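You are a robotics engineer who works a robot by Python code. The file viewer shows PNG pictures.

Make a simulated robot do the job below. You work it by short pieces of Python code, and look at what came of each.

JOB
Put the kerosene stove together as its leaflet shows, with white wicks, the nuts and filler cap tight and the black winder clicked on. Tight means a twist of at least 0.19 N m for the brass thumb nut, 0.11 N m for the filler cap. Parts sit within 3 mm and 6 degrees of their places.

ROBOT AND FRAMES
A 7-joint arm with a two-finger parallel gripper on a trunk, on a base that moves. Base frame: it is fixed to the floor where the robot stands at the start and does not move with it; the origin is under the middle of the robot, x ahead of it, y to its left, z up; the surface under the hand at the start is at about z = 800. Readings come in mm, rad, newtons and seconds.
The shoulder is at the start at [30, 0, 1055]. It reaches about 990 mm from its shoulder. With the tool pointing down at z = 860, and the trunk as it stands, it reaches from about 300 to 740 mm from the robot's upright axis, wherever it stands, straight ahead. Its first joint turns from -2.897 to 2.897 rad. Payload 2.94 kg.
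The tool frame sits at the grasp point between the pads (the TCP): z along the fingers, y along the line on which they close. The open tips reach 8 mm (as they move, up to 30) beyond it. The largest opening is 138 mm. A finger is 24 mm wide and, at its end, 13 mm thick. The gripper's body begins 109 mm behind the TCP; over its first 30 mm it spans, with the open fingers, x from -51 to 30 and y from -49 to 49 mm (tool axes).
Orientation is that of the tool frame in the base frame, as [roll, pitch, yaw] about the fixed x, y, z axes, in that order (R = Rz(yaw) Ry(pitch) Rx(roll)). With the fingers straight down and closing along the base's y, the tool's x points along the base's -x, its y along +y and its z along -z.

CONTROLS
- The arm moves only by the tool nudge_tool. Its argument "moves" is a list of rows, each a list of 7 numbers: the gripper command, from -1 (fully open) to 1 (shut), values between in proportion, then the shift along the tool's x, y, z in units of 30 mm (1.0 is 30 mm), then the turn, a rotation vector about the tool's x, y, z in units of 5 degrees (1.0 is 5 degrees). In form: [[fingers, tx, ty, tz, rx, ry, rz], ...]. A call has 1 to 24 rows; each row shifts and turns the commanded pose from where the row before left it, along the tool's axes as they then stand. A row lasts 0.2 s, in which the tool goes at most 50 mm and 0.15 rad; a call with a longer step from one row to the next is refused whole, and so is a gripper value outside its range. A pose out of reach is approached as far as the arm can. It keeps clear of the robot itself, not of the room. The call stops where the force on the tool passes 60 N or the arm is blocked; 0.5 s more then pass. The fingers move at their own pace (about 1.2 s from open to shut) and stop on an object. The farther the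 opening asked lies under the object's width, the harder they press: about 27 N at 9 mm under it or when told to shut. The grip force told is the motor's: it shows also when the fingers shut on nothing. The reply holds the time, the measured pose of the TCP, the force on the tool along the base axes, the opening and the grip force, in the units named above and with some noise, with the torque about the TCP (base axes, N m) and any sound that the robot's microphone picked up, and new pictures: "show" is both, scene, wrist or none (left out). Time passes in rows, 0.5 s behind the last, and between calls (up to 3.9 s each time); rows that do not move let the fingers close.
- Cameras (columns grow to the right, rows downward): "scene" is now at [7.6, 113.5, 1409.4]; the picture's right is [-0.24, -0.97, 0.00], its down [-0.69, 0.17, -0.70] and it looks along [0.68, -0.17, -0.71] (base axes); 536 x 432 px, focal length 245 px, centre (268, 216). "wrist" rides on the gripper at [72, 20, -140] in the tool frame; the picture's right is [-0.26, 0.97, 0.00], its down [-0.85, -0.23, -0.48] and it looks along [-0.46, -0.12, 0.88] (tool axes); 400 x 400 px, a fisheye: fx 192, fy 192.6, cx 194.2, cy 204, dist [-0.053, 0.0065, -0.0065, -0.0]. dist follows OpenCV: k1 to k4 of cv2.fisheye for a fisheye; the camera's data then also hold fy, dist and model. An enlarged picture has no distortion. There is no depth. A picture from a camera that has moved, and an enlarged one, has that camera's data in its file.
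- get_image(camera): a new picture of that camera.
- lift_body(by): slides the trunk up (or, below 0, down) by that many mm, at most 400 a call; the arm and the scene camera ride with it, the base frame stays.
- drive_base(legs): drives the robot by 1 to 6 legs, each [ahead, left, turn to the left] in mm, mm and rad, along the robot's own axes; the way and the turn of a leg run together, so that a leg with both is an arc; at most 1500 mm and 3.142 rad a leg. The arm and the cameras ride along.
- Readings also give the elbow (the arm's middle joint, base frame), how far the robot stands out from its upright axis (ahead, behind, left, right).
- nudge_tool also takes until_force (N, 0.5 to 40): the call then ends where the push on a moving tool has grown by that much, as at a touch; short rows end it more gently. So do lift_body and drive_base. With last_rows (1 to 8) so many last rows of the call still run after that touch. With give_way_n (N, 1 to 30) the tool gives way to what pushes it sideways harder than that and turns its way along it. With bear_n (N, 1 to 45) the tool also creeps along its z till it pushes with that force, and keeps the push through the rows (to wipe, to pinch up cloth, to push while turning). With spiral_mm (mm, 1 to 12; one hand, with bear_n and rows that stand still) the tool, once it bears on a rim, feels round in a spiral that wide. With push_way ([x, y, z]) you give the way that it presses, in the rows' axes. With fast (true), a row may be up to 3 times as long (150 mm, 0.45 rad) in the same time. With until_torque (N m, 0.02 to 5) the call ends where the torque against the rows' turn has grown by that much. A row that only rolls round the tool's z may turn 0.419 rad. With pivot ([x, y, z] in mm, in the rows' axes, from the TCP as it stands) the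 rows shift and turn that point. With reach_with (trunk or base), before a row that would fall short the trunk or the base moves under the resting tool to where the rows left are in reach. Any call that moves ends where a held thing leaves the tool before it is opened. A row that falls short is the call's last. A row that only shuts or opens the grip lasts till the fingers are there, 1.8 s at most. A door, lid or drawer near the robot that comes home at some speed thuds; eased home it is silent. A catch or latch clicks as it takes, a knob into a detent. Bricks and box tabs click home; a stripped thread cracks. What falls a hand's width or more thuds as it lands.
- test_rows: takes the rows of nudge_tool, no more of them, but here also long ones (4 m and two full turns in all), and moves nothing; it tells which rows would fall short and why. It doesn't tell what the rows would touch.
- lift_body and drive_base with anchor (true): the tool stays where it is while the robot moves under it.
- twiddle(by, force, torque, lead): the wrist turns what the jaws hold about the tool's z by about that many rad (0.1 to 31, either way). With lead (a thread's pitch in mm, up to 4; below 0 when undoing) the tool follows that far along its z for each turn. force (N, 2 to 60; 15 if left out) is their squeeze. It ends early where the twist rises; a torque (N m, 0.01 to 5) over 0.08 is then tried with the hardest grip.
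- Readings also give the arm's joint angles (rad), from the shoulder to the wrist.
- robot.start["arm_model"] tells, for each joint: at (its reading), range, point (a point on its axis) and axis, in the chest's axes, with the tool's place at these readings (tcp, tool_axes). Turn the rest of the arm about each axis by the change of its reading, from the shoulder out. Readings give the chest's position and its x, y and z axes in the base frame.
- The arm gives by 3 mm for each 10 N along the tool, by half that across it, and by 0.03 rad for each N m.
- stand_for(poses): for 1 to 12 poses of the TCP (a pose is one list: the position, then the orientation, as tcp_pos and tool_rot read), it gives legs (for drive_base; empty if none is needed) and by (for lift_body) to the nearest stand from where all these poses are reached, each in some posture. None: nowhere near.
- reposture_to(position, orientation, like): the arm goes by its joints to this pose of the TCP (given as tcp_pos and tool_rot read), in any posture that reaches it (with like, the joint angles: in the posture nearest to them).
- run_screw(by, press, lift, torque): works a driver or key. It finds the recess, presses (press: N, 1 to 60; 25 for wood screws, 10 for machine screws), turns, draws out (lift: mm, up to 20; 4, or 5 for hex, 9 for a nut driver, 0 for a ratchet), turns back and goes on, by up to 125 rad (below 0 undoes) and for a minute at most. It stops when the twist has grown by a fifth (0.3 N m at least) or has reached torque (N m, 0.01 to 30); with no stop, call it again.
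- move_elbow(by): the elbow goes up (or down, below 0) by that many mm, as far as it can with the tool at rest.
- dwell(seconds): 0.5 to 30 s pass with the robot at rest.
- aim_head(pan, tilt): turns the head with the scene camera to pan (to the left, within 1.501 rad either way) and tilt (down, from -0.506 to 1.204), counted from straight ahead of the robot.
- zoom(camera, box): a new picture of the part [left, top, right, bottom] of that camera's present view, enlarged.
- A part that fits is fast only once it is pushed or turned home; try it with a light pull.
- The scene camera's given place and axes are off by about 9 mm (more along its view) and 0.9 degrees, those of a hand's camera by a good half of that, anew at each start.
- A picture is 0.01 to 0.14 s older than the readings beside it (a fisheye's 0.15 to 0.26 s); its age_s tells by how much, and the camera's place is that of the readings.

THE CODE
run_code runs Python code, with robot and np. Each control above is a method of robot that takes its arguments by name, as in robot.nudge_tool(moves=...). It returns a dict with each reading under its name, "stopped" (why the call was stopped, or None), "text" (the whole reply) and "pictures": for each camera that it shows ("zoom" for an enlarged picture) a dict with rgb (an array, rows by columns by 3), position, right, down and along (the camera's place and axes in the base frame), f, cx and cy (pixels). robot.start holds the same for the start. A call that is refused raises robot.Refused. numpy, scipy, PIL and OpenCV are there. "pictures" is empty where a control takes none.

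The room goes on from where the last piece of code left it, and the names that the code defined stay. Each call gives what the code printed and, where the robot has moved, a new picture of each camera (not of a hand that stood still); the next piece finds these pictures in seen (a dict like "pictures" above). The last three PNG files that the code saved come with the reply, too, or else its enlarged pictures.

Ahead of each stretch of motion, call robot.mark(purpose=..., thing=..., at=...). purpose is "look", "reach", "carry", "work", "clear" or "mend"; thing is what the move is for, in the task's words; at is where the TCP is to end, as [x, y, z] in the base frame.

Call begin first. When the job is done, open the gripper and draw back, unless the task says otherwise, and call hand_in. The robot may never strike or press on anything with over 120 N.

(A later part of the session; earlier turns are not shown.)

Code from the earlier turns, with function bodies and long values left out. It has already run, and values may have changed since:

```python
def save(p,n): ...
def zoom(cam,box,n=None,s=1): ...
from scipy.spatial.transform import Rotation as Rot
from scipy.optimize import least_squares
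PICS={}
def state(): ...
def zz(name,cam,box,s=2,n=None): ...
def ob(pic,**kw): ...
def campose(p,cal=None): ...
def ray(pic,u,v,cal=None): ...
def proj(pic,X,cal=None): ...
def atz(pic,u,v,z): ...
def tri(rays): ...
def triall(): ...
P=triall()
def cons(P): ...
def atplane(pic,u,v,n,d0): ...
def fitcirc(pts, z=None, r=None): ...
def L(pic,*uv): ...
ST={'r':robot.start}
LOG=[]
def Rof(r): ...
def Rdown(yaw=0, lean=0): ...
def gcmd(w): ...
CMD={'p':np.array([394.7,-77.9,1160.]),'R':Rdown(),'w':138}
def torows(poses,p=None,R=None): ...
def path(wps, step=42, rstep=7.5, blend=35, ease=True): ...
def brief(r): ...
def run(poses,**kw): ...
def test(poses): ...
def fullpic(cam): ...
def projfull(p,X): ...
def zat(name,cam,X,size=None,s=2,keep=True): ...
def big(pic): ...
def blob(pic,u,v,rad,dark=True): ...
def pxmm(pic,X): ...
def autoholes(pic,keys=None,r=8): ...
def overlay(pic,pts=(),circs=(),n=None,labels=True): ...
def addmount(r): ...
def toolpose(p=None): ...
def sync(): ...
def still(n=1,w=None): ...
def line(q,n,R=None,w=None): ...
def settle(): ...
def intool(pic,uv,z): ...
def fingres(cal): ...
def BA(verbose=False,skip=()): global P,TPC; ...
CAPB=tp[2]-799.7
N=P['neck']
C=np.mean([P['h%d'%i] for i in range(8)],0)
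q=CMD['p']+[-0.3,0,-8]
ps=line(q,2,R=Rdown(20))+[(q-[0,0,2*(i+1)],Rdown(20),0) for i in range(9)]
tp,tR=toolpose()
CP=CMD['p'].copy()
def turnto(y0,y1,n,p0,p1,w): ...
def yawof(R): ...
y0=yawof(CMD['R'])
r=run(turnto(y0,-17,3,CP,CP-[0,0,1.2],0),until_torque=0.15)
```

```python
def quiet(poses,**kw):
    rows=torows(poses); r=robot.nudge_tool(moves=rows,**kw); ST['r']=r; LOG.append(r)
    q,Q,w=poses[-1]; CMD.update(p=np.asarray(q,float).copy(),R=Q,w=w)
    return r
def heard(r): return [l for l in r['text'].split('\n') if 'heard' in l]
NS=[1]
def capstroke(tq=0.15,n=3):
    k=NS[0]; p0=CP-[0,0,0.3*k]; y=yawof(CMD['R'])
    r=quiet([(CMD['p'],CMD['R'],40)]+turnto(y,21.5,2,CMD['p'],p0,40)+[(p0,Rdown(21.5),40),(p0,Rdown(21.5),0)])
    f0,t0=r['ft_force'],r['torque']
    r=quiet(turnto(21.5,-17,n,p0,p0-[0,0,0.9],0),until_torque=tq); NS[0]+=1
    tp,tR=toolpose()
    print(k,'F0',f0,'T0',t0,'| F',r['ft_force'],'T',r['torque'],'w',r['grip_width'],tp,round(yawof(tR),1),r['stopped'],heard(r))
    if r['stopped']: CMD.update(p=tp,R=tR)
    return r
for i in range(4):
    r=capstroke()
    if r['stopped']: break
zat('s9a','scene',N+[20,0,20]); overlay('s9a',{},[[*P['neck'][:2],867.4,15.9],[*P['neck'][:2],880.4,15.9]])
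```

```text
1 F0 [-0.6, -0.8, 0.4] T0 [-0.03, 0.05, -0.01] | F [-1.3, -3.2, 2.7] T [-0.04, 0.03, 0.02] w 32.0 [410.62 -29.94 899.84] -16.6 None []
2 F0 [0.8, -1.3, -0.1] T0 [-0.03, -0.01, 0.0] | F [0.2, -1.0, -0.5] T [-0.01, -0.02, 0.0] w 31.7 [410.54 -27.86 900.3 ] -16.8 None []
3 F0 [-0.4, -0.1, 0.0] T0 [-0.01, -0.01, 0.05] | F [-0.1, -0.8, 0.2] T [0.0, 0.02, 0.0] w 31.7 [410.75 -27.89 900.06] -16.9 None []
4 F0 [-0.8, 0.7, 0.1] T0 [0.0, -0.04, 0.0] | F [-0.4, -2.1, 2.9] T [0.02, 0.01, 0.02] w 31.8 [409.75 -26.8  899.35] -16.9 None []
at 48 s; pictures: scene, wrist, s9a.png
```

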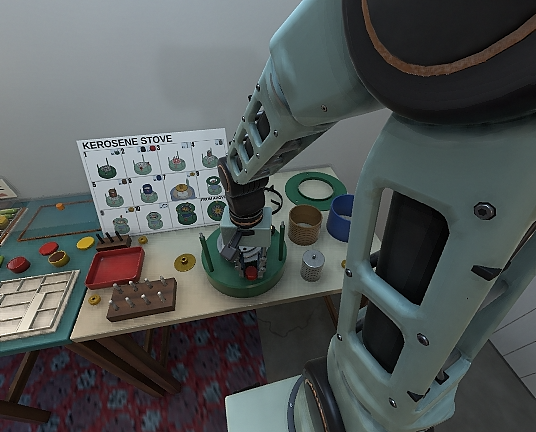

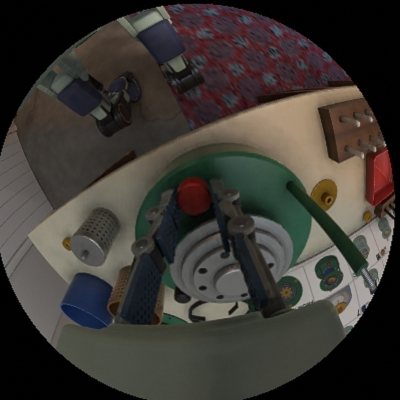

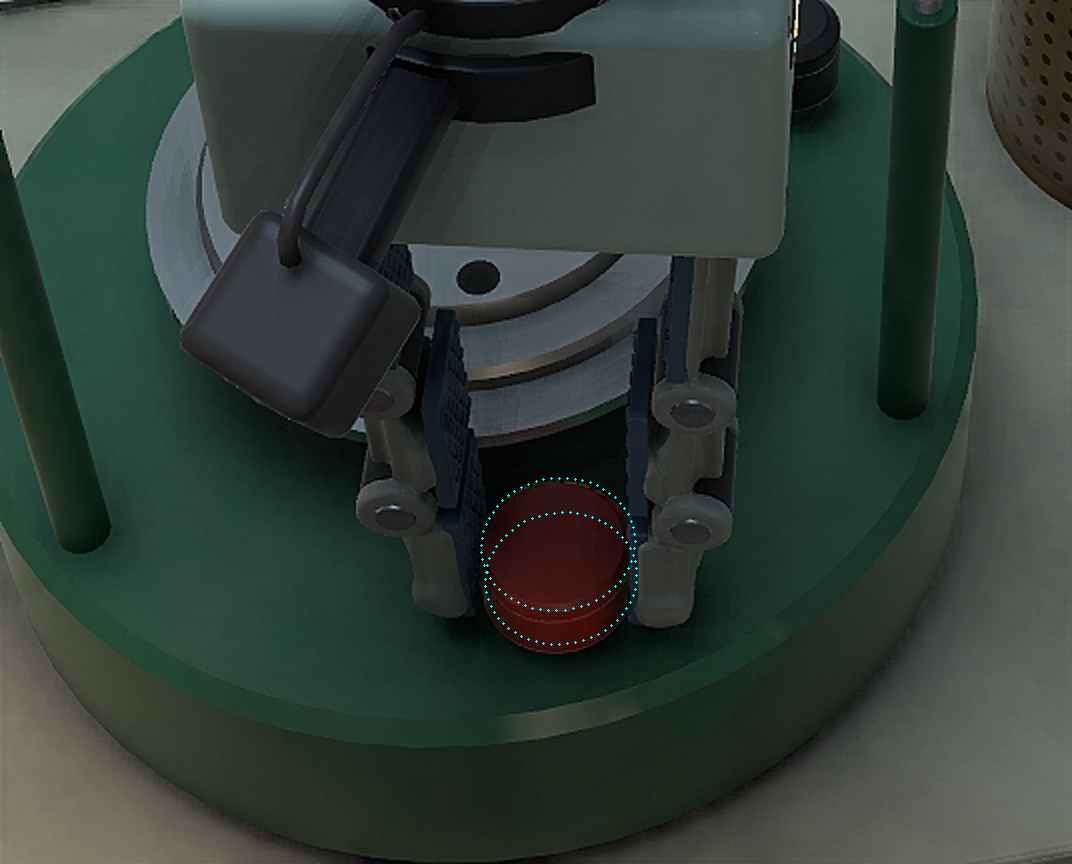

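```python
def capstroke(tq=0.15,n=4):
    k=NS[0]; p0=np.r_[P['neck'][:2],CP[2]-0.45*k]; y=yawof(CMD['R'])
    tp,tR=toolpose(); F=np.array(ST['r']['ft_force']); CMD['p']=tp-F*[.15,.15,.3]
    r=quiet([(CMD['p'],CMD['R'],40)]+turnto(y,21.5,2,CMD['p'],p0,40)+[(p0,Rdown(21.5),40),(p0,Rdown(21.5),0)])
    f0,t0=r['ft_force'],r['torque']; t1=toolpose()[0]
    r=quiet(turnto(21.5,-17,n,p0,p0-[0,0,0.8],0),until_torque=tq); NS[0]+=1
    tp,tR=toolpose()
    print(k,t1,'F0',f0,'T0',t0,'| F',r['ft_force'],'T',r['torque'],'w',r['grip_width'],tp,round(yawof(tR),1),r['stopped'],heard(r))
    if r['stopped']: CMD.update(p=tp,R=tR)
    return r
for i in range(5):
    r=capstroke()
    if r['stopped'] or r['torque'][2]>0.08: break
zat('s9a','scene',N+[20,0,20]); overlay('s9a',{},[[*P['neck'][:2],862,15.9],[*P['neck'][:2],875,15.9]])
```

```text
5 [410.11 -28.66 897.81] F0 [-0.9, 3.5, 0.3] T0 [0.06, 0.06, 0.01] | F [-2.2, 2.7, 3.4] T [0.02, 0.02, 0.04] w 31.5 [409.75 -29.7  898.6 ] -16.4 None []
6 [410.24 -29.38 898.05] F0 [-1.0, 3.0, 0.2] T0 [0.04, 0.01, -0.01] | F [-1.5, -0.3, -0.4] T [-0.04, 0.0, 0.01] w 31.5 [410.54 -30.71 898.65] -17.0 None []
7 [410.58 -28.83 895.54] F0 [-0.6, -0.2, 0.4] T0 [-0.02, 0.01, 0.01] | F [0.8, -4.4, 0.3] T [-0.02, -0.02, 0.0] w 32.2 [409.82 -28.98 897.17] -16.9 None []
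8 [409.33 -31.45 895.14] F0 [-0.9, 0.2, 0.2] T0 [0.0, 0.01, 0.02] | F [0.1, -0.2, 0.1] T [0.02, 0.04, 0.04] w 32.2 [410.58 -30.87 897.11] -16.9 None []
9 [409.77 -28.68 895.45] F0 [0.1, -2.2, 0.4] T0 [-0.02, -0.04, -0.02] | F [1.6, -3.8, 0.1] T [0.03, 0.03, 0.02] w 31.2 [409.42 -27.93 894.91] -16.3 None []
at 65 s; pictures: scene, wrist, s9a.png
```

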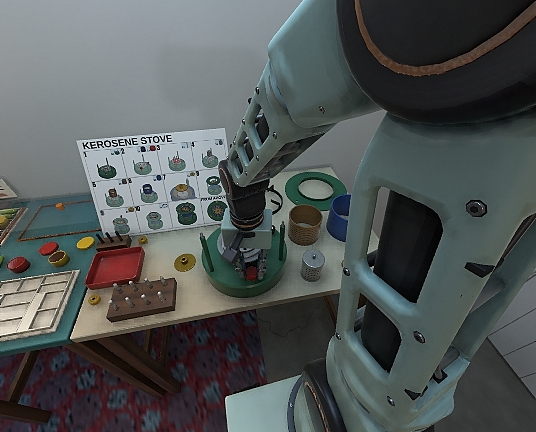

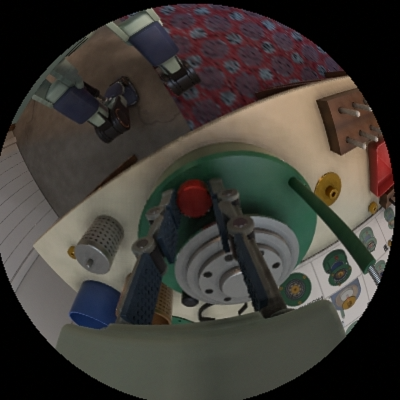

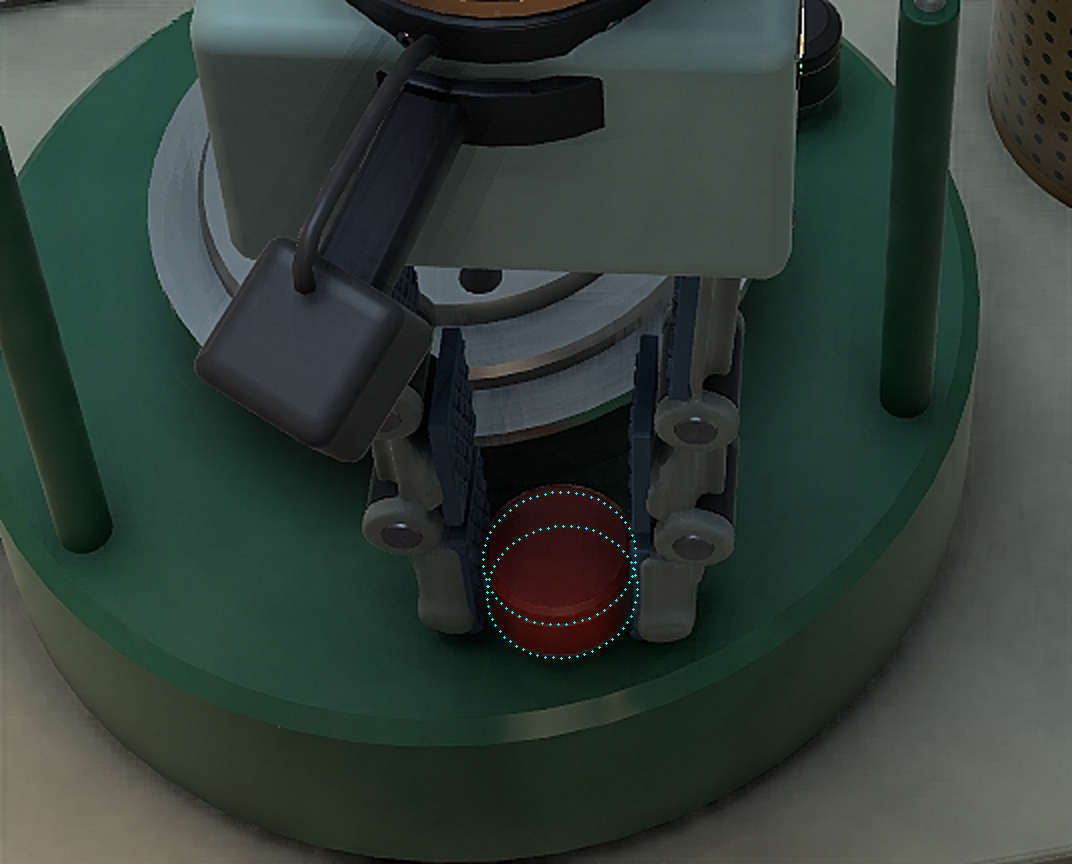

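```python
def toolpose2():
    tp,tR=toolpose(); return (tp+np.array(ST['r']['tcp_pos']))/2,tR
def capstroke(tq=0.15,n=4):
    k=NS[0]; p0=np.r_[P['neck'][:2],896.5]; y=yawof(CMD['R'])
    r=quiet([(CMD['p'],CMD['R'],40)]+turnto(y,20.5,2,CMD['p'],p0,40)+[(p0,Rdown(20.5),40),(p0,Rdown(20.5),0)])
    f0,t0=r['ft_force'],r['torque']; t1=toolpose2()[0]
    r=quiet(turnto(20.5,-16,n,p0,p0-[0,0,0.7],0),until_torque=tq); NS[0]+=1
    tp,tR=toolpose2()
    print(k,t1,'F0',f0,'T0',t0,'| F',r['ft_force'],'T',r['torque'],'w',r['grip_width'],tp,round(yawof(tR),1),r['stopped'],heard(r))
    if r['stopped']: CMD.update(p=tp,R=tR)
    return r
for i in range(5):
    r=capstroke()
    if r['stopped'] or r['torque'][2]>0.08: break
zat('s9a','scene',N+[20,0,20]); overlay('s9a',{},[[*P['neck'][:2],860,15.9],[*P['neck'][:2],874,15.9]])
```

```text
10 [409.75 -29.34 894.68] F0 [1.5, -3.5, 0.2] T0 [-0.05, -0.02, 0.02] | F [0.6, -3.4, 0.1] T [0.04, 0.0, 0.04] w 31.4 [409.58 -28.94 894.86] -15.4 None []
11 [409.4  -28.7  895.08] F0 [0.3, -1.4, 0.7] T0 [0.03, 0.0, 0.01] | F [-0.5, -3.9, -1.3] T [-0.03, -0.01, 0.03] w 32.0 [409.45 -28.32 894.21] -15.8 None []
12 [409.07 -28.34 894.7 ] F0 [-0.4, -0.6, -0.4] T0 [-0.01, 0.02, -0.03] | F [0.4, -0.1, 3.2] T [0.02, 0.04, 0.03] w 32.0 [409.98 -27.99 894.13] -16.0 None []
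13 [409.18 -29.08 894.19] F0 [-0.4, -0.3, -0.7] T0 [-0.01, -0.01, 0.03] | F [0.3, 0.2, -0.2] T [0.02, -0.06, 0.02] w 31.5 [408.59 -29.47 894.15] -15.7 None []
14 [409.6  -28.13 895.43] F0 [0.2, 0.3, 0.4] T0 [-0.03, 0.01, 0.04] | F [0.2, -2.1, 2.7] T [-0.03, -0.01, 0.02] w 31.2 [409.63 -28.62 894.24] -15.9 None []
at 82 s; pictures: scene, wrist, s9a.png
```

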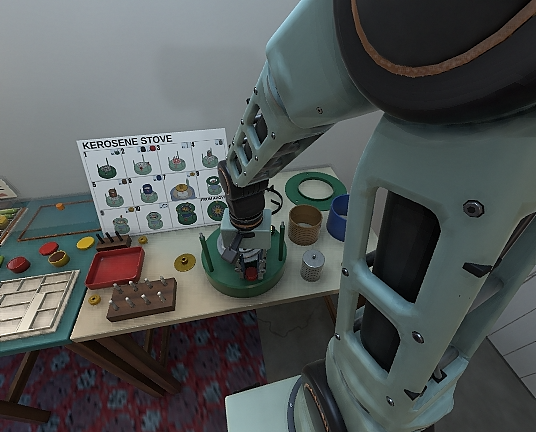

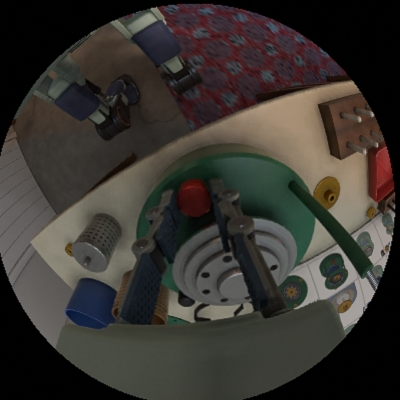

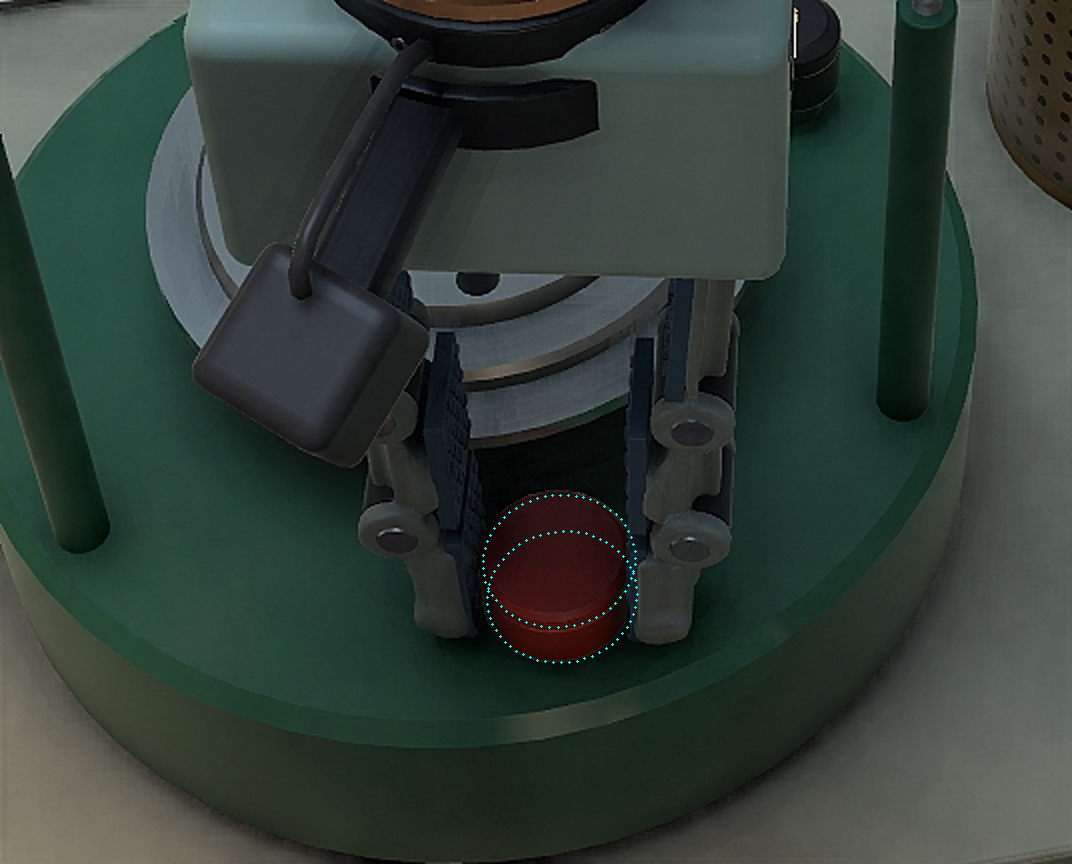

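```python
for i in range(5):
    r=capstroke()
    if r['stopped'] or r['torque'][2]>0.08: break
zat('s9a','scene',N+[20,0,20]); overlay('s9a',{},[[*P['neck'][:2],860,15.9],[*P['neck'][:2],874,15.9]])
```

```text
15 [409.72 -28.45 894.86] F0 [0.1, -0.5, 0.9] T0 [0.02, 0.06, -0.01] | F [-0.3, -0.5, 0.7] T [-0.01, 0.01, 0.01] w 32.1 [409.73 -27.9  894.54] -15.7 None []
16 [409.2  -28.6  894.35] F0 [-0.4, -0.4, -0.3] T0 [0.0, 0.01, -0.01] | F [-0.7, -1.2, -0.1] T [-0.04, 0.02, -0.02] w 32.1 [409.01 -27.7  893.85] -15.8 None []
17 [408.98 -28.43 894.66] F0 [-0.3, 0.5, 0.9] T0 [-0.06, -0.04, -0.02] | F [0.6, -0.6, 0.3] T [0.01, -0.04, 0.03] w 31.8 [408.79 -28.68 895.01] -15.5 None []
18 [409.06 -28.76 894.22] F0 [0.6, -0.2, -0.6] T0 [0.01, -0.04, 0.01] | F [-0.2, -0.4, 0.3] T [0.05, -0.01, -0.19] w 31.8 [409.05 -28.4  894.53] -11.5 stopped in row 4: the torque grew by the amount asked; the commanded pose is now the measured one []
at 95 s; pictures: scene, wrist, s9a.png
```

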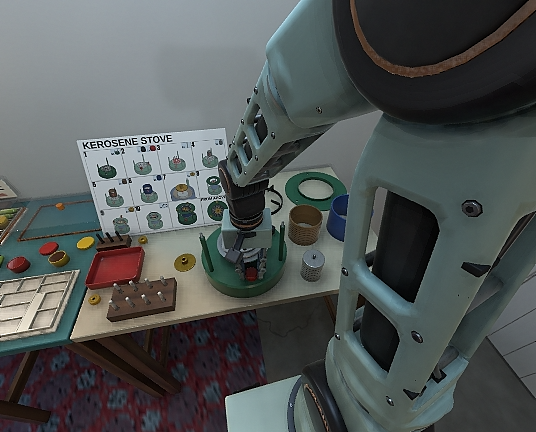

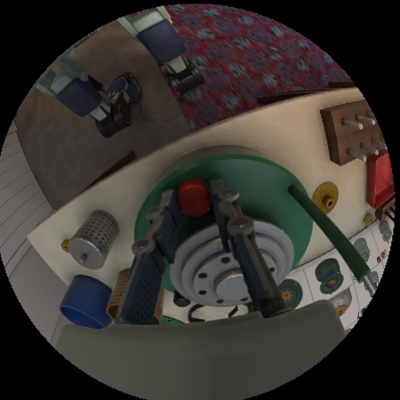

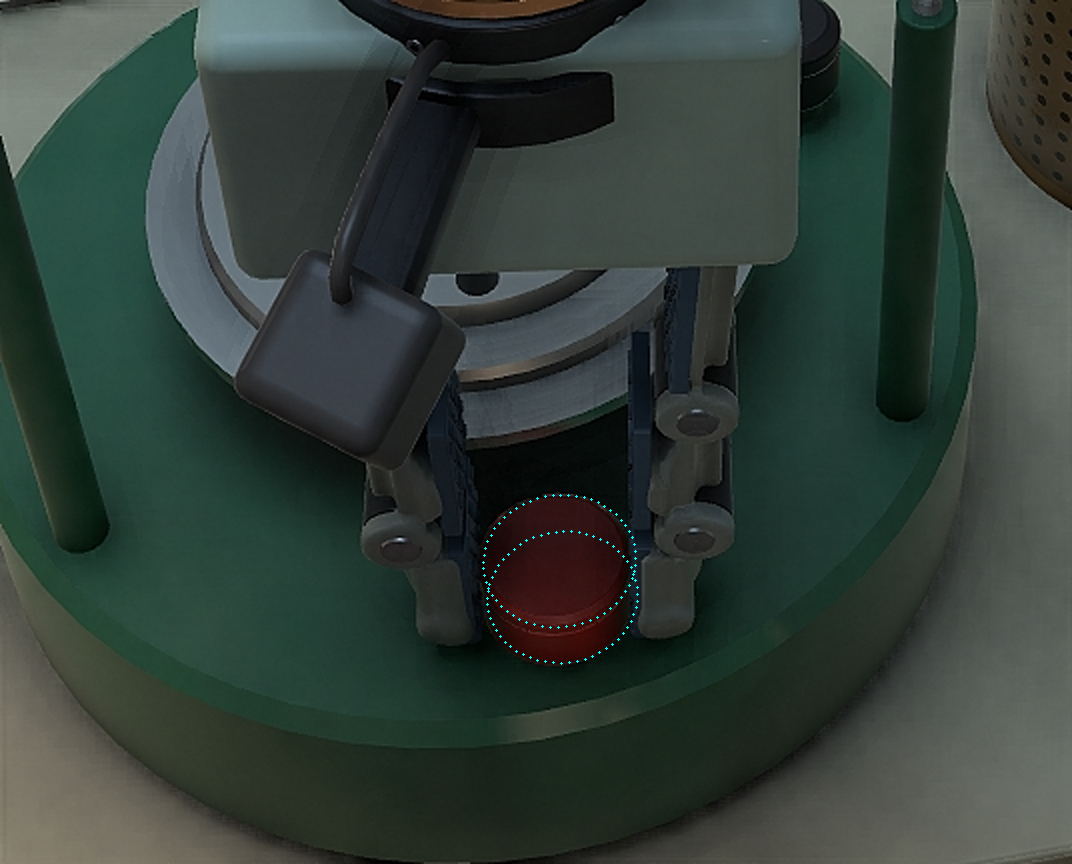

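```python
r=robot.dwell(seconds=0.5); print(r['torque'],r['tool_rot'],r['joint angles'][6])
for i in range(6):
    r=robot.nudge_tool(moves=[[1,0,0,0,0,0,0.08],[1,0,0,0,0,0,0],[1,0,0,0,0,0,0]]); ST['r']=r
    print(r['torque'],r['ft_force'],r['tool_rot'],r['joint angles'][6],heard(r),r['stopped'])
    if r['torque'][2]>0.16: break
print(r['text'])
```

```text
[0.0, 0.01, -0.1] [3.139, -0.006, 2.943] 0.45
[0.03, 0.0, 0.01] [0.0, 0.0, 0.3] [3.139, -0.006, 2.943] 0.45 [] None
[-0.05, 0.0, 0.12] [0.3, -1.1, 0.3] [3.139, -0.006, 2.939] 0.456 [] None
[0.06, -0.05, 0.17] [-0.5, -0.3, -0.2] [3.141, -0.003, 2.932] 0.461 [] None
clock: 97.4
tcp_pos: [409.2, -28.8, 894.4]
tool_rot: [3.141, -0.003, 2.932]
ft_force: [-0.5, -0.3, -0.2]
mean force: [-0.18, -0.13, -0.09]
torque: [0.06, -0.05, 0.17]
grip_width: 31.8
grasp_force: 27.9
joint angles: [-0.082, 0.089, 0.159, 2.344, -0.017, 0.714, 0.461]
elbow: [165.6, -90.1, 1408.7]
joints allow a turn about the tool's z of: [2.443, -3.491]
trunk travel left (down, up): [-275.0, 179.0]
robot x, y, heading: [66.7, -102.9, -0.003]
stands out: [393.0, 283.0, 283.0, 283.0]
chest position: [68.8, -102.3, 1055.1]
chest axes: [[1.0, -0.0015, 0.0], [0.0015, 1.0, 0.0], [0.0, 0.0, 1.0]]
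head pan, tilt: [-0.241, 0.789]
at 97 s; pictures: scene, wrist
```

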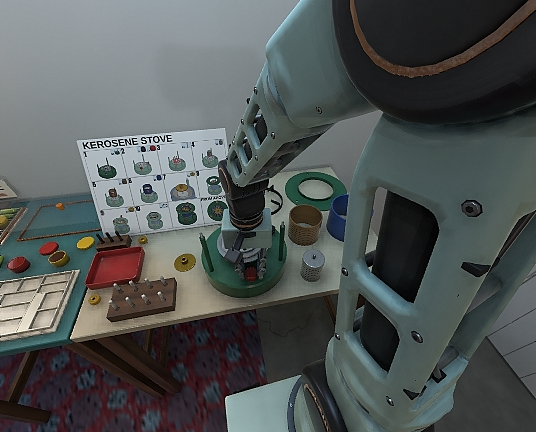

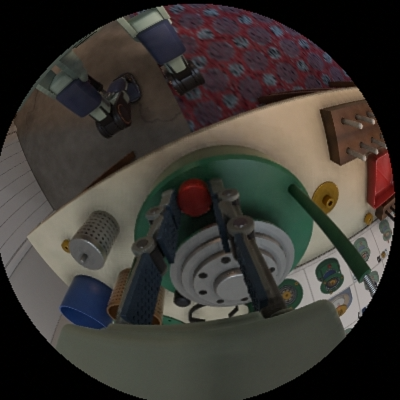

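```python
def tq(n=4):
    T=[robot.dwell(seconds=0.5)['torque'] for i in range(n)]; print(np.array(T)[:,2]); return np.mean(T,0)
print(tq())
```

```text
[0.05 0.02 0.03 0.06]
[0.01 0.01 0.04]
at 99 s; pictures: scene, wrist
```

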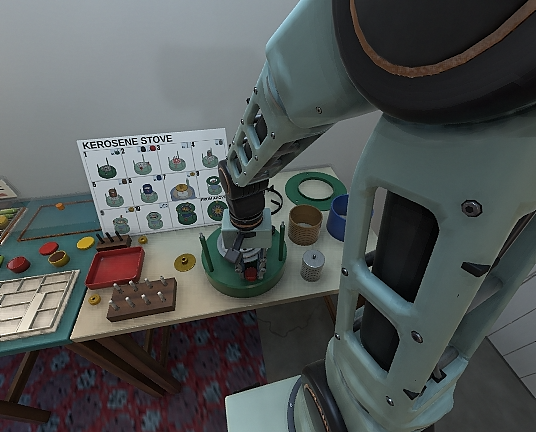

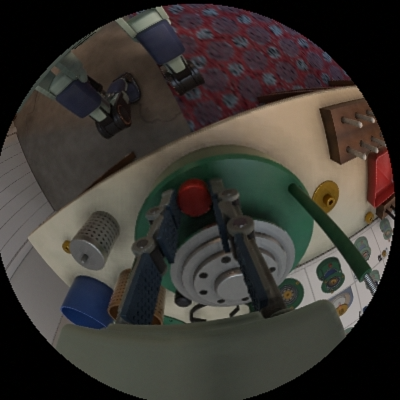

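```python
j0=ST['r']['joint angles'][6]
r=robot.nudge_tool(moves=[[1,0,0,0,0,0,0.1]]*8,until_torque=0.16); ST['r']=r
print(r['torque'],r['tool_rot'],j0,r['joint angles'][6],heard(r),r['stopped'])
```

```text
[0.01, -0.03, 0.05] [3.141, -0.006, 2.89] 0.461 0.504 [] stopped in row 6: the torque grew by the amount asked; the commanded pose is now the measured one
at 102 s; pictures: scene, wrist
```

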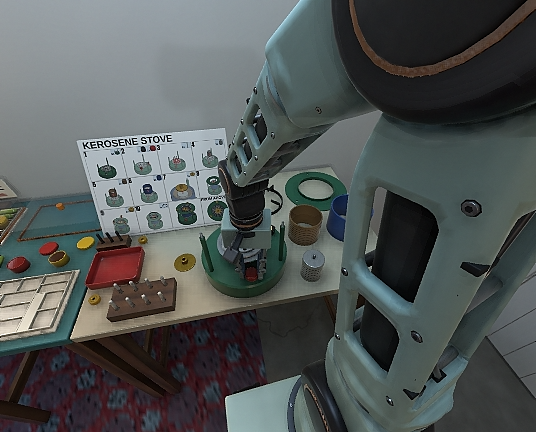

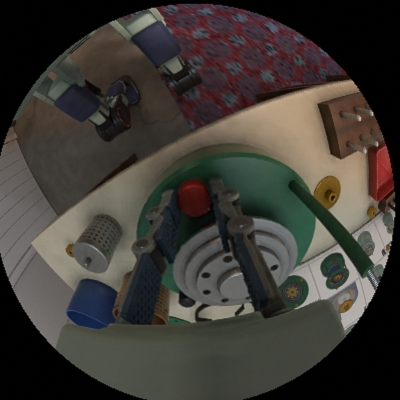

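```python
tp,tR=toolpose2(); CMD.update(p=tp,R=tR,w=0)
robot.mark(purpose='clear',thing='filler cap',at=list(tp+[0,0,45]))
run([(tp,tR,41)])
k=P['k3']
robot.mark(purpose='reach',thing='white wick',at=[k[0],k[1],882])
ps=path([(tp+[-2,0,48],Rdown(-8),41),([398,70,955],Rdown(0),22),([k[0],k[1],935],Rdown(0),18),([k[0],k[1],912],Rdown(0),18)],blend=30)
run(ps); settle()
zat('w10a','wrist',P['k3']-[0,0,15],80); overlay('w10a',P)
zat('w10b','wrist',[440,260,850],100); overlay('w10b',P)
zat('s10a','scene',[470,-40,900],100); overlay('s10a',P)
```

```text
t 102.3 tcp [409.3 -28.8 894.4] err [-0.52 -0.88  0.14] roterr [ 0.11  0.11 -0.01] F [1.1, 0.6, 0.0] T [-0.01, 0.0, -0.02] w 40.5 gf 0.0 stop None
  | mean force: [0.36, 0.03, 0.06] | joints allow a turn about the tool's z of: [2.443, -3.491]
t 104.6 tcp [413.  191.5 913.3] err [-0.74 -1.67  1.3 ] roterr [0.15 0.11 0.15] F [0.2, -1.0, -0.4] T [0.01, -0.01, 0.01] w 18.1 gf 0.0 stop None
  | joints allow a turn about the tool's z of: [2.269, -4.712]
at [412.13 193.31 912.19] rot [0.14 0.16 0.24] F [0.4, -0.1, -0.7] T [0.0, 0.05, -0.02] w 18.1
at 105 s; pictures: scene, wrist, w10a.png, w10b.png, s10a.png
```

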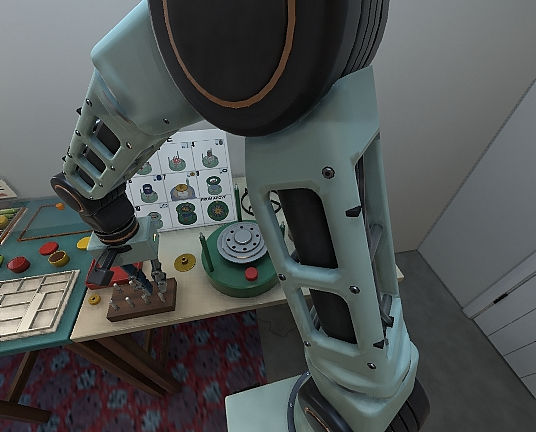

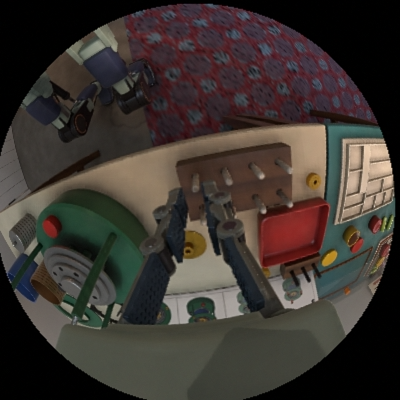

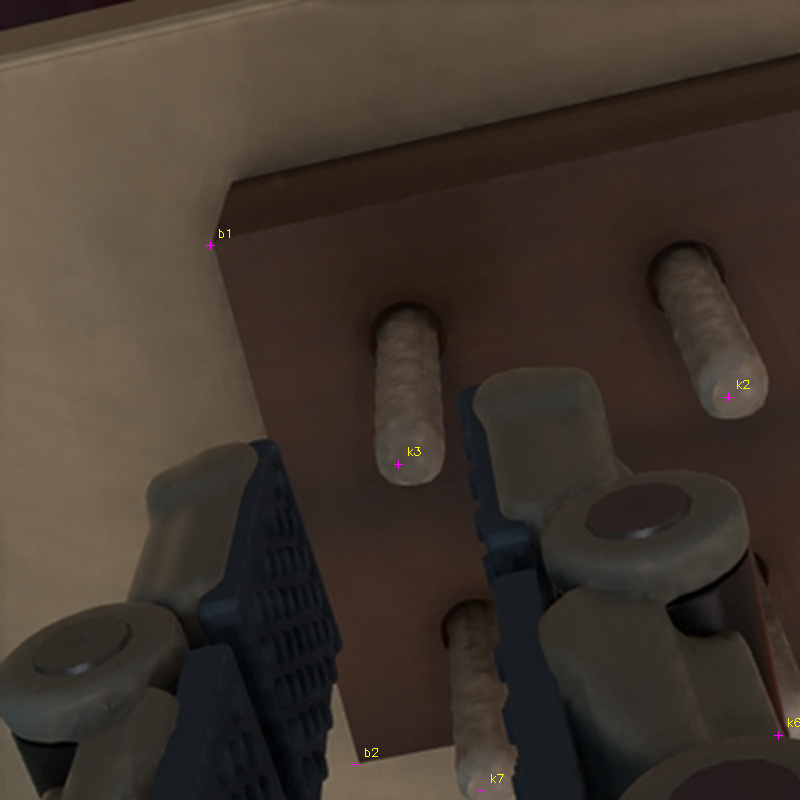

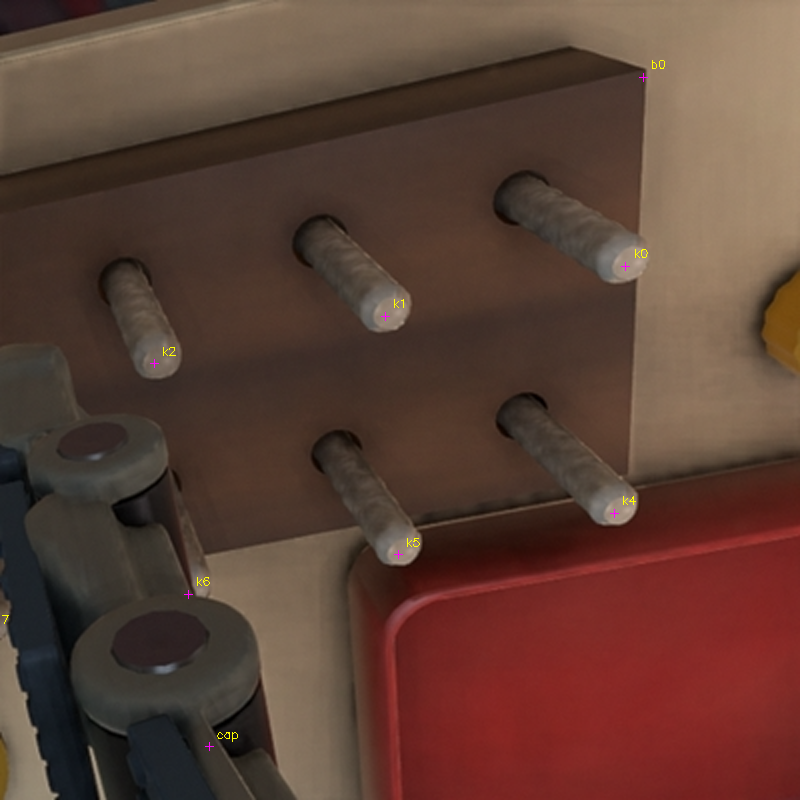

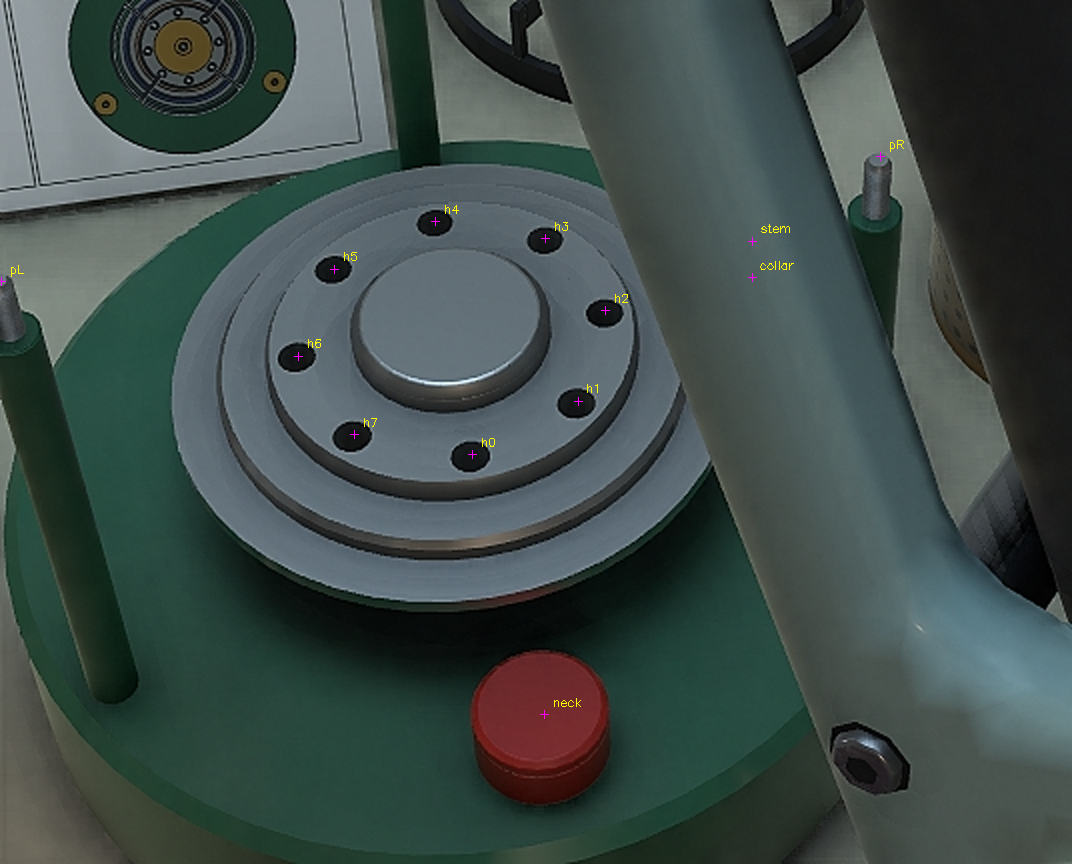

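```python
for nm,uv in dict(fA=(459,398),fB=(273,440),fC=(341,648)).items(): print(nm,[np.round(intool('w10a',uv,z),1).tolist() for z in (25,27,29.5)])
print(P['b1'],P['k3'],P['k0'])
zb=P['b1'][2];zt=np.mean([P['k%d'%i][2] for i in range(8)])
for pic,nm,t,b in [('w10a','k3',(410,463),(406,337)),('w10a','k2',(734,396),(686,276)),('w10b','k1',(389,314),(319,242)),('w10b','k0',(628,264),(521,199)),('w10b','k5',(402,552),(337,453)),('w10b','k4',(617,511),(522,416))]:
    T=atz(pic,*t,zt);B=atz(pic,*b,zb);print(nm,T,B,(T-B)[:2],P[nm])
print('dia',np.linalg.norm(atz('w10a',375,450,zt-2)-atz('w10a',445,450,zt-2)),'hole',np.linalg.norm(atz('w10a',370,337,zb)-atz('w10a',443,337,zb)))
print('stove hole',np.linalg.norm(atz('w7b',407,152,906.4)-atz('w7b',458,152,906.4)))
```

```text
fA [[13.0, 9.7, 25.0], [12.2, 9.5, 27.0], [11.2, 9.4, 29.5]]
fB [[13.5, -8.5, 25.0], [12.7, -8.9, 27.0], [11.7, -9.3, 29.5]]
fC [[-10.2, -8.6, 25.0], [-11.3, -8.9, 27.0], [-12.7, -9.4, 29.5]]
[395.6  173.54 825.24] [413.74 193.17 864.7 ] [418.18 301.53 864.48]
k3 [414.04 194.43 864.58] [413.71 194.27 825.24] [0.33 0.16] [413.74 193.17 864.7 ]
k2 [415.44 230.12 864.58] [415.01 230.6  825.24] [ 0.44 -0.47] [415.33 229.44 864.58]
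k1 [416.66 266.12 864.58] [416.83 266.24 825.24] [-0.17 -0.12] [416.75 265.47 864.65]
k0 [417.98 301.88 864.58] [418.3  302.27 825.24] [-0.32 -0.39] [418.18 301.53 864.48]
k5 [460.49 264.45 864.58] [460.88 264.78 825.24] [-0.39 -0.33] [460.69 263.65 864.66]
k4 [461.72 300.02 864.58] [462.14 300.71 825.24] [-0.42 -0.69] [462.09 299.61 864.37]
dia 7.735123281178381 hole 9.399154268678474
stove hole 9.272094860060758
at 105 s; pictures: none, as the robot has not moved
```

```python
sync()
R0=Rdown(0)
q=np.array([414.0,194.2,882.3])
run(path([(q,R0,16)],step=16))
r=run(still(1,0)); print(toolpose()[0])
zat('w11a','wrist',P['k3']-[0,0,15],67)
h=P['h2']
robot.mark(purpose='carry',thing='white wick',at=[h[0],h[1],950])
tg=np.array([h[0],h[1],999])
ps=path([(q+[0,0,80],R0,None),([505,130,1015],R0,None),([512,10,1018],R0,None),(tg+[0,0,14],R0,None),(tg,R0,None)],blend=35)
if r['grip_width']>3:
    run(ps); settle()
    zat('w11b','wrist',h+[0,0,25],67); overlay('w11b',P)
    zat('s11a','scene',h+[0,0,25]); overlay('s11a',P)
```

```text
t 106.2 tcp [415.3 194.5 883.1] err [1.3 0.3 0.8] roterr [-0.09  0.11 -0.09] F [-0.1, 0.4, -0.1] T [-0.02, 0.01, 0.0] w 16.4 gf 0.0 stop None
  | joints allow a turn about the tool's z of: [3.142, -4.712]
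t 107.0 tcp [415.1 194.5 883.2] err [1.1 0.3 0.9] roterr [-0.09  0.11 -0.09] F [0.6, -0.1, 0.0] T [0.01, 0.01, 0.03] w 7.8 gf 27.0 stop None
  | mean force: [-0.13, -0.07, -0.34] | joints allow a turn about the tool's z of: [3.142, -4.712]
[413.96 193.93 882.51]
t 109.9 tcp [ 498.   -64.3 1001.1] err [-0.15 -0.9   2.1 ] roterr [-0.09  0.11 -0.09] F [0.4, 0.8, -0.7] T [-0.01, -0.01, 0.0] w 7.8 gf 26.7 stop None
  | joints allow a turn about the tool's z of: [2.793, -3.142]
at [ 496.86  -64.45 1000.83] rot [-0.04 -0.13 -0.17] F [0.8, 0.2, 0.2] T [0.01, 0.0, 0.02] w 7.8
at 110 s; pictures: scene, wrist, w11a.png, w11b.png, s11a.png
```

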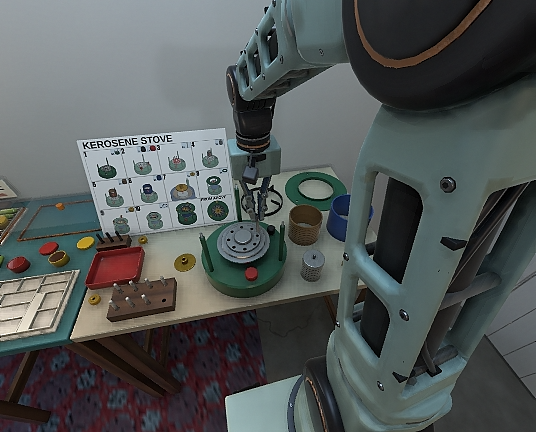

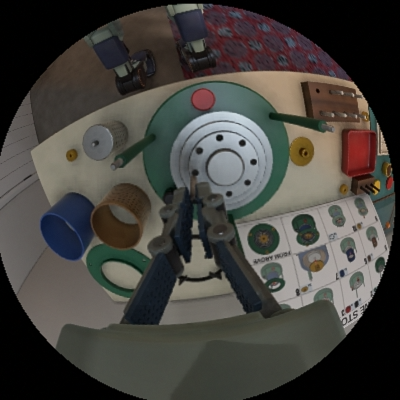

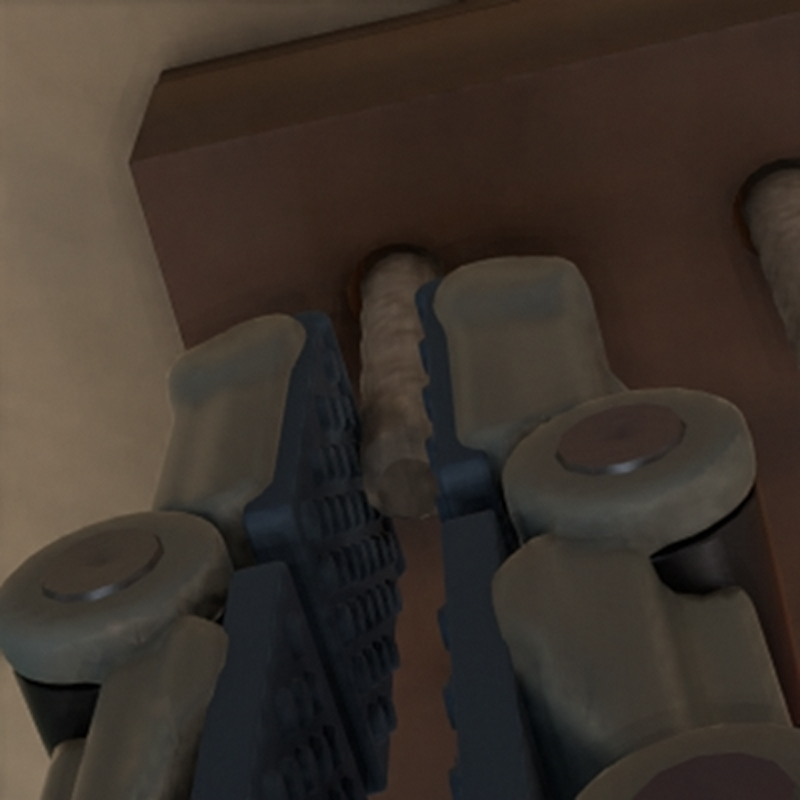

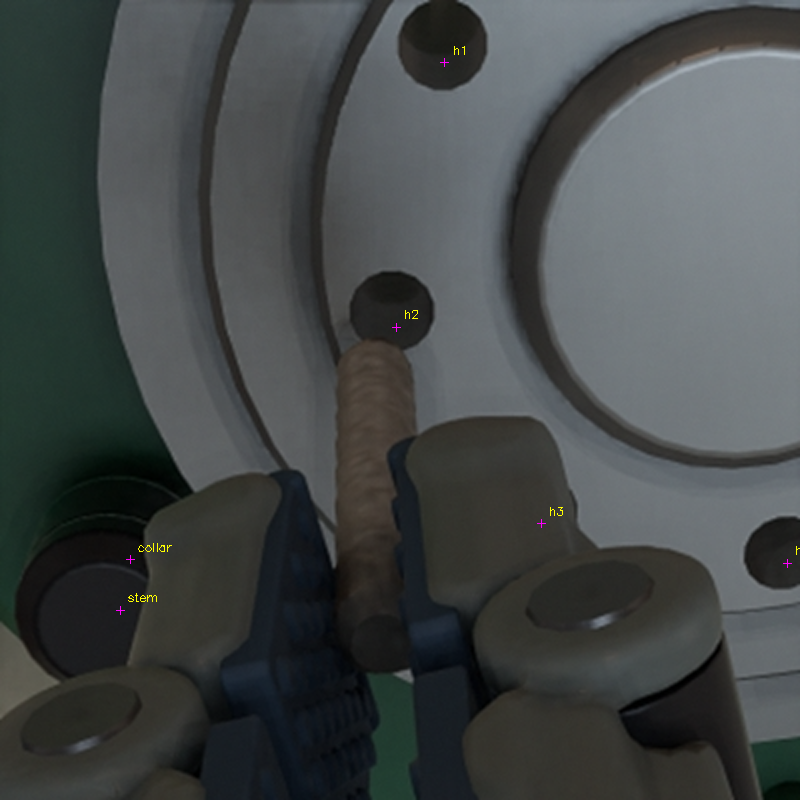

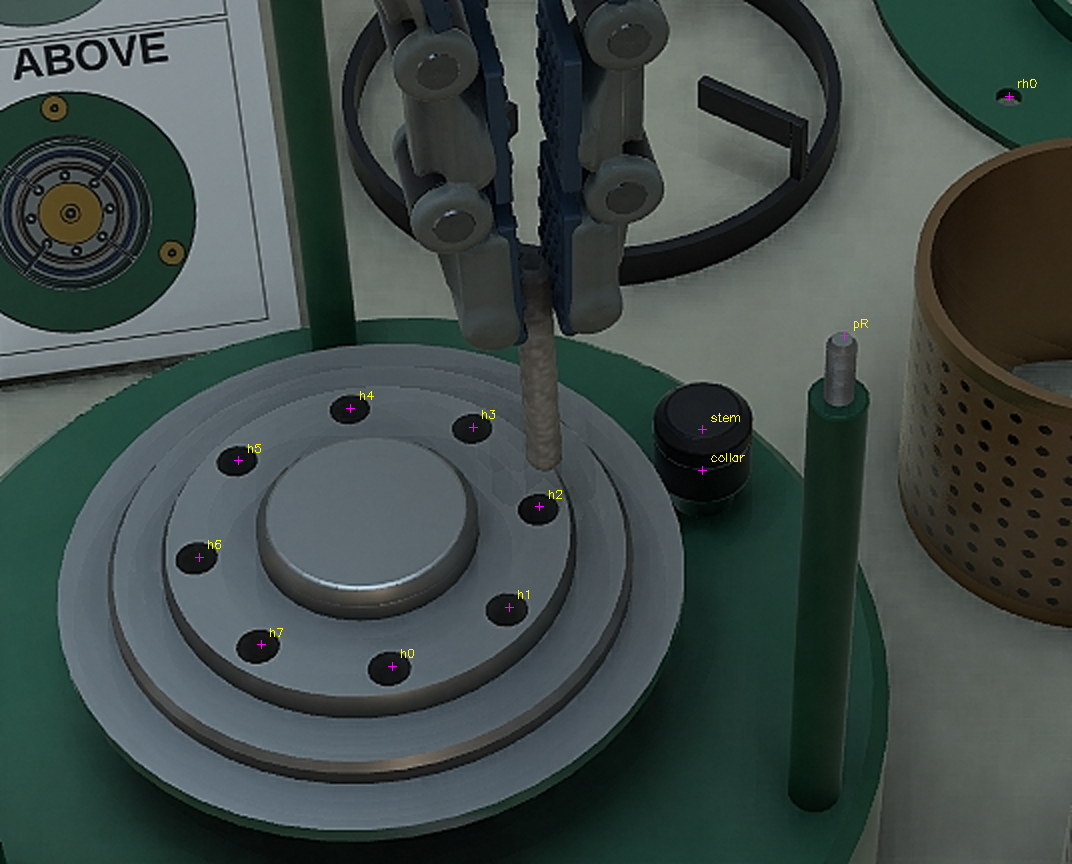

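```python
def fixpose(pics,pts,st=1.0,sr=0.003,spx=1.0):
    # pts: list of (pic,X,(u,v)); shifts the given camera pose of all pics (same moment) to fit
    base={n:(np.array(PICS[n].setdefault('pos0',np.array(PICS[n]['position'],float))),PICS[n].setdefault('ax0',np.array([PICS[n][k] for k in('right','down','along')],float))) for n in pics}
    def ap(x):
        Q=Rot.from_rotvec(x[3:]).as_matrix()
        for n in pics:
            PICS[n]['position']=base[n][0]+x[:3]; A=base[n][1]@Q.T
            PICS[n]['right'],PICS[n]['down'],PICS[n]['along']=A
    def f(x):
        ap(x); return np.r_[np.ravel([(proj(n,X)-uv)/spx for n,X,uv in pts]),x[:3]/st,x[3:]/sr]
    s=least_squares(f,np.zeros(6),x_scale=[1,1,1,.003,.003,.003],loss='soft_l1',f_scale=2); ap(s.x)
    print('fix',pics[0],s.x[:3],np.degrees(s.x[3:]),'res',np.abs(s.fun[:-6]).max().round(1),len(pts)); return s.x
def holepts(pic,keys,r=8):
    out=[]
    for k in keys:
        uv=proj(pic,P[k]); s=pxmm(pic,P[k]); b=blob(pic,*uv,s*r)
        if b is not None and np.linalg.norm(np.array(b)-uv)<3*s: out.append((pic,P[k],np.array(b)))
    return out
HK=['h%d'%i for i in range(8)]
zat('w11c','wrist',C,90)
pts=holepts('w11c',['h0','h1','h4','h5','h6','h7']); print(len(pts))
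fixpose(['w11b','w11c'],pts+[('w11b',P['h2'],np.array([392,311]))])
fixpose(['s11a'],holepts('s11a',HK),st=0.6,sr=0.001)
B,e=tri([ray('w11b',376,376),ray('s11a',544.5,456)]);T,e2=tri([ray('w11b',378,644),ray('s11a',531,263)])
print(B,e,T,e2,P['h2'],np.degrees((T-B)/np.linalg.norm(T-B)),np.linalg.norm(T-B))
print(toolpose(PICS['w11b'])[0])
overlay('w11b',dict(B=B,T=T,**P)); overlay('w11c',P)
```

```text
6
fix w11b [ 1.64 -0.16 -0.73] [-0.08 -0.07  0.31] res 1.0 7
fix s11a [ 0.28 -0.34 -0.03] [-0.04 -0.01  0.03] res 1.0 8
[498.95 -65.5  922.6 ] [np.float64(0.15429520724321824), np.float64(0.15429520724323878)] [498.32 -64.52 983.12] [np.float64(0.16749079723213073), np.float64(0.1674907972321285)] [498.15 -63.4  906.39] [-0.59  0.93 57.29] 60.53443693206974
[ 498.78  -64.42 1000.22]
at 110 s; pictures: w11b.png, w11c.png
```

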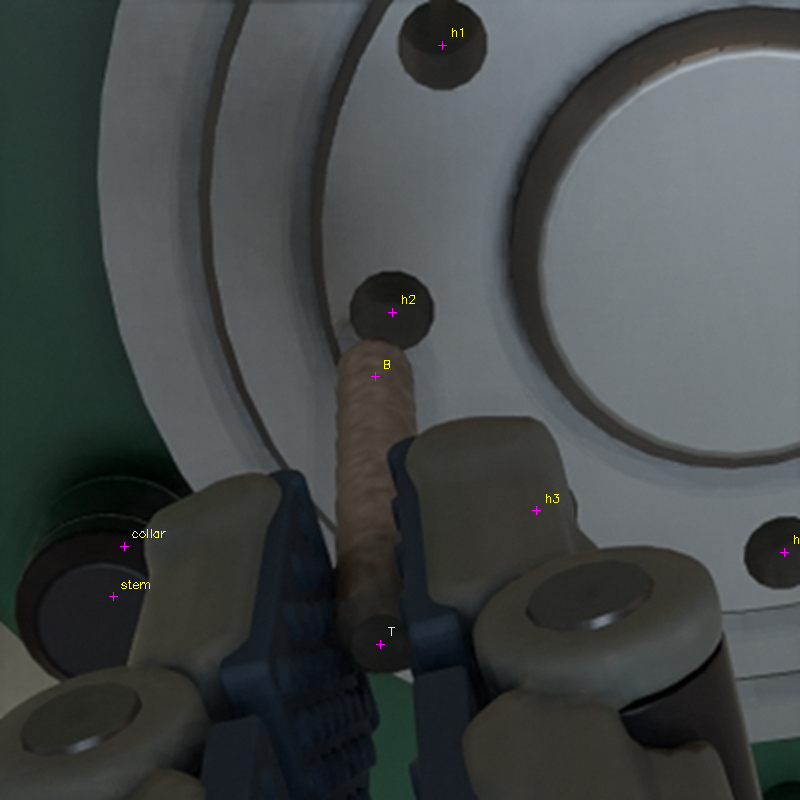

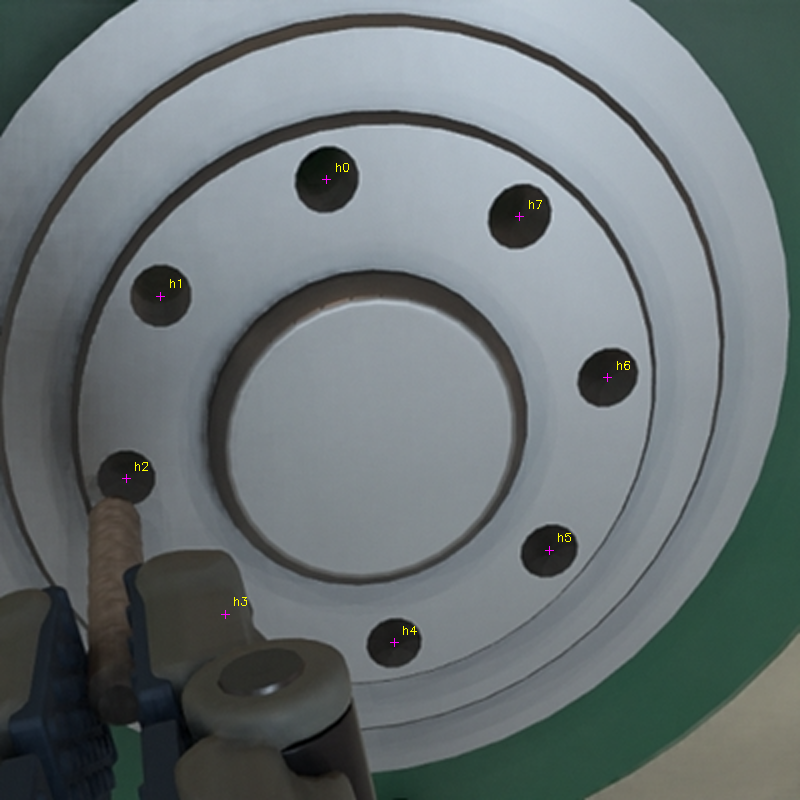

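```python
def rot_to_vertical(v):
    v=v/np.linalg.norm(v); ax=np.cross(v,[0,0,1.]); return Rot.from_rotvec(ax).as_matrix()
def insert(B,T,h,tcp,zend,until=4,gain=1.0):
    # B,T,h,tcp: measured in the same (hole-fixed) frame
    Q=Rot.from_rotvec(gain*np.cross((T-B)/np.linalg.norm(T-B),[0,0,1.])).as_matrix()
    newt=np.r_[h[:2],h[2]+4.5]+Q@(tcp-B)
    CMD['p']=tcp.copy(); R=Q@CMD['R']
    ps=line(newt,2,R=R); n=int(np.ceil((newt[2]-zend)/4.5))
    ps+=[(np.r_[newt[:2],newt[2]+(zend-newt[2])*(i+1)/n],R,0) for i in range(n)]
    return run(ps,until_force=until)
r=insert(B,T,P['h2'],toolpose(PICS['w11b'])[0],943.5)
print(toolpose2()[0])
zat('s12a','scene',P['h2']+[0,0,15]); zat('w12a','wrist',P['h2']+[0,0,10],67)
```

```text
t 113.5 tcp [497.7 -64.  941.2] err [-1.09 -0.43 -2.3 ] roterr [-0.03  0.04 -0.15] F [-0.1, 0.1, 0.9] T [0.0, -0.01, -0.01] w 7.8 gf 26.9 stop None
  | joints allow a turn about the tool's z of: [2.967, -4.189]
[497.76 -63.67 941.47]
at 114 s; pictures: scene, wrist, s12a.png, w12a.png
```

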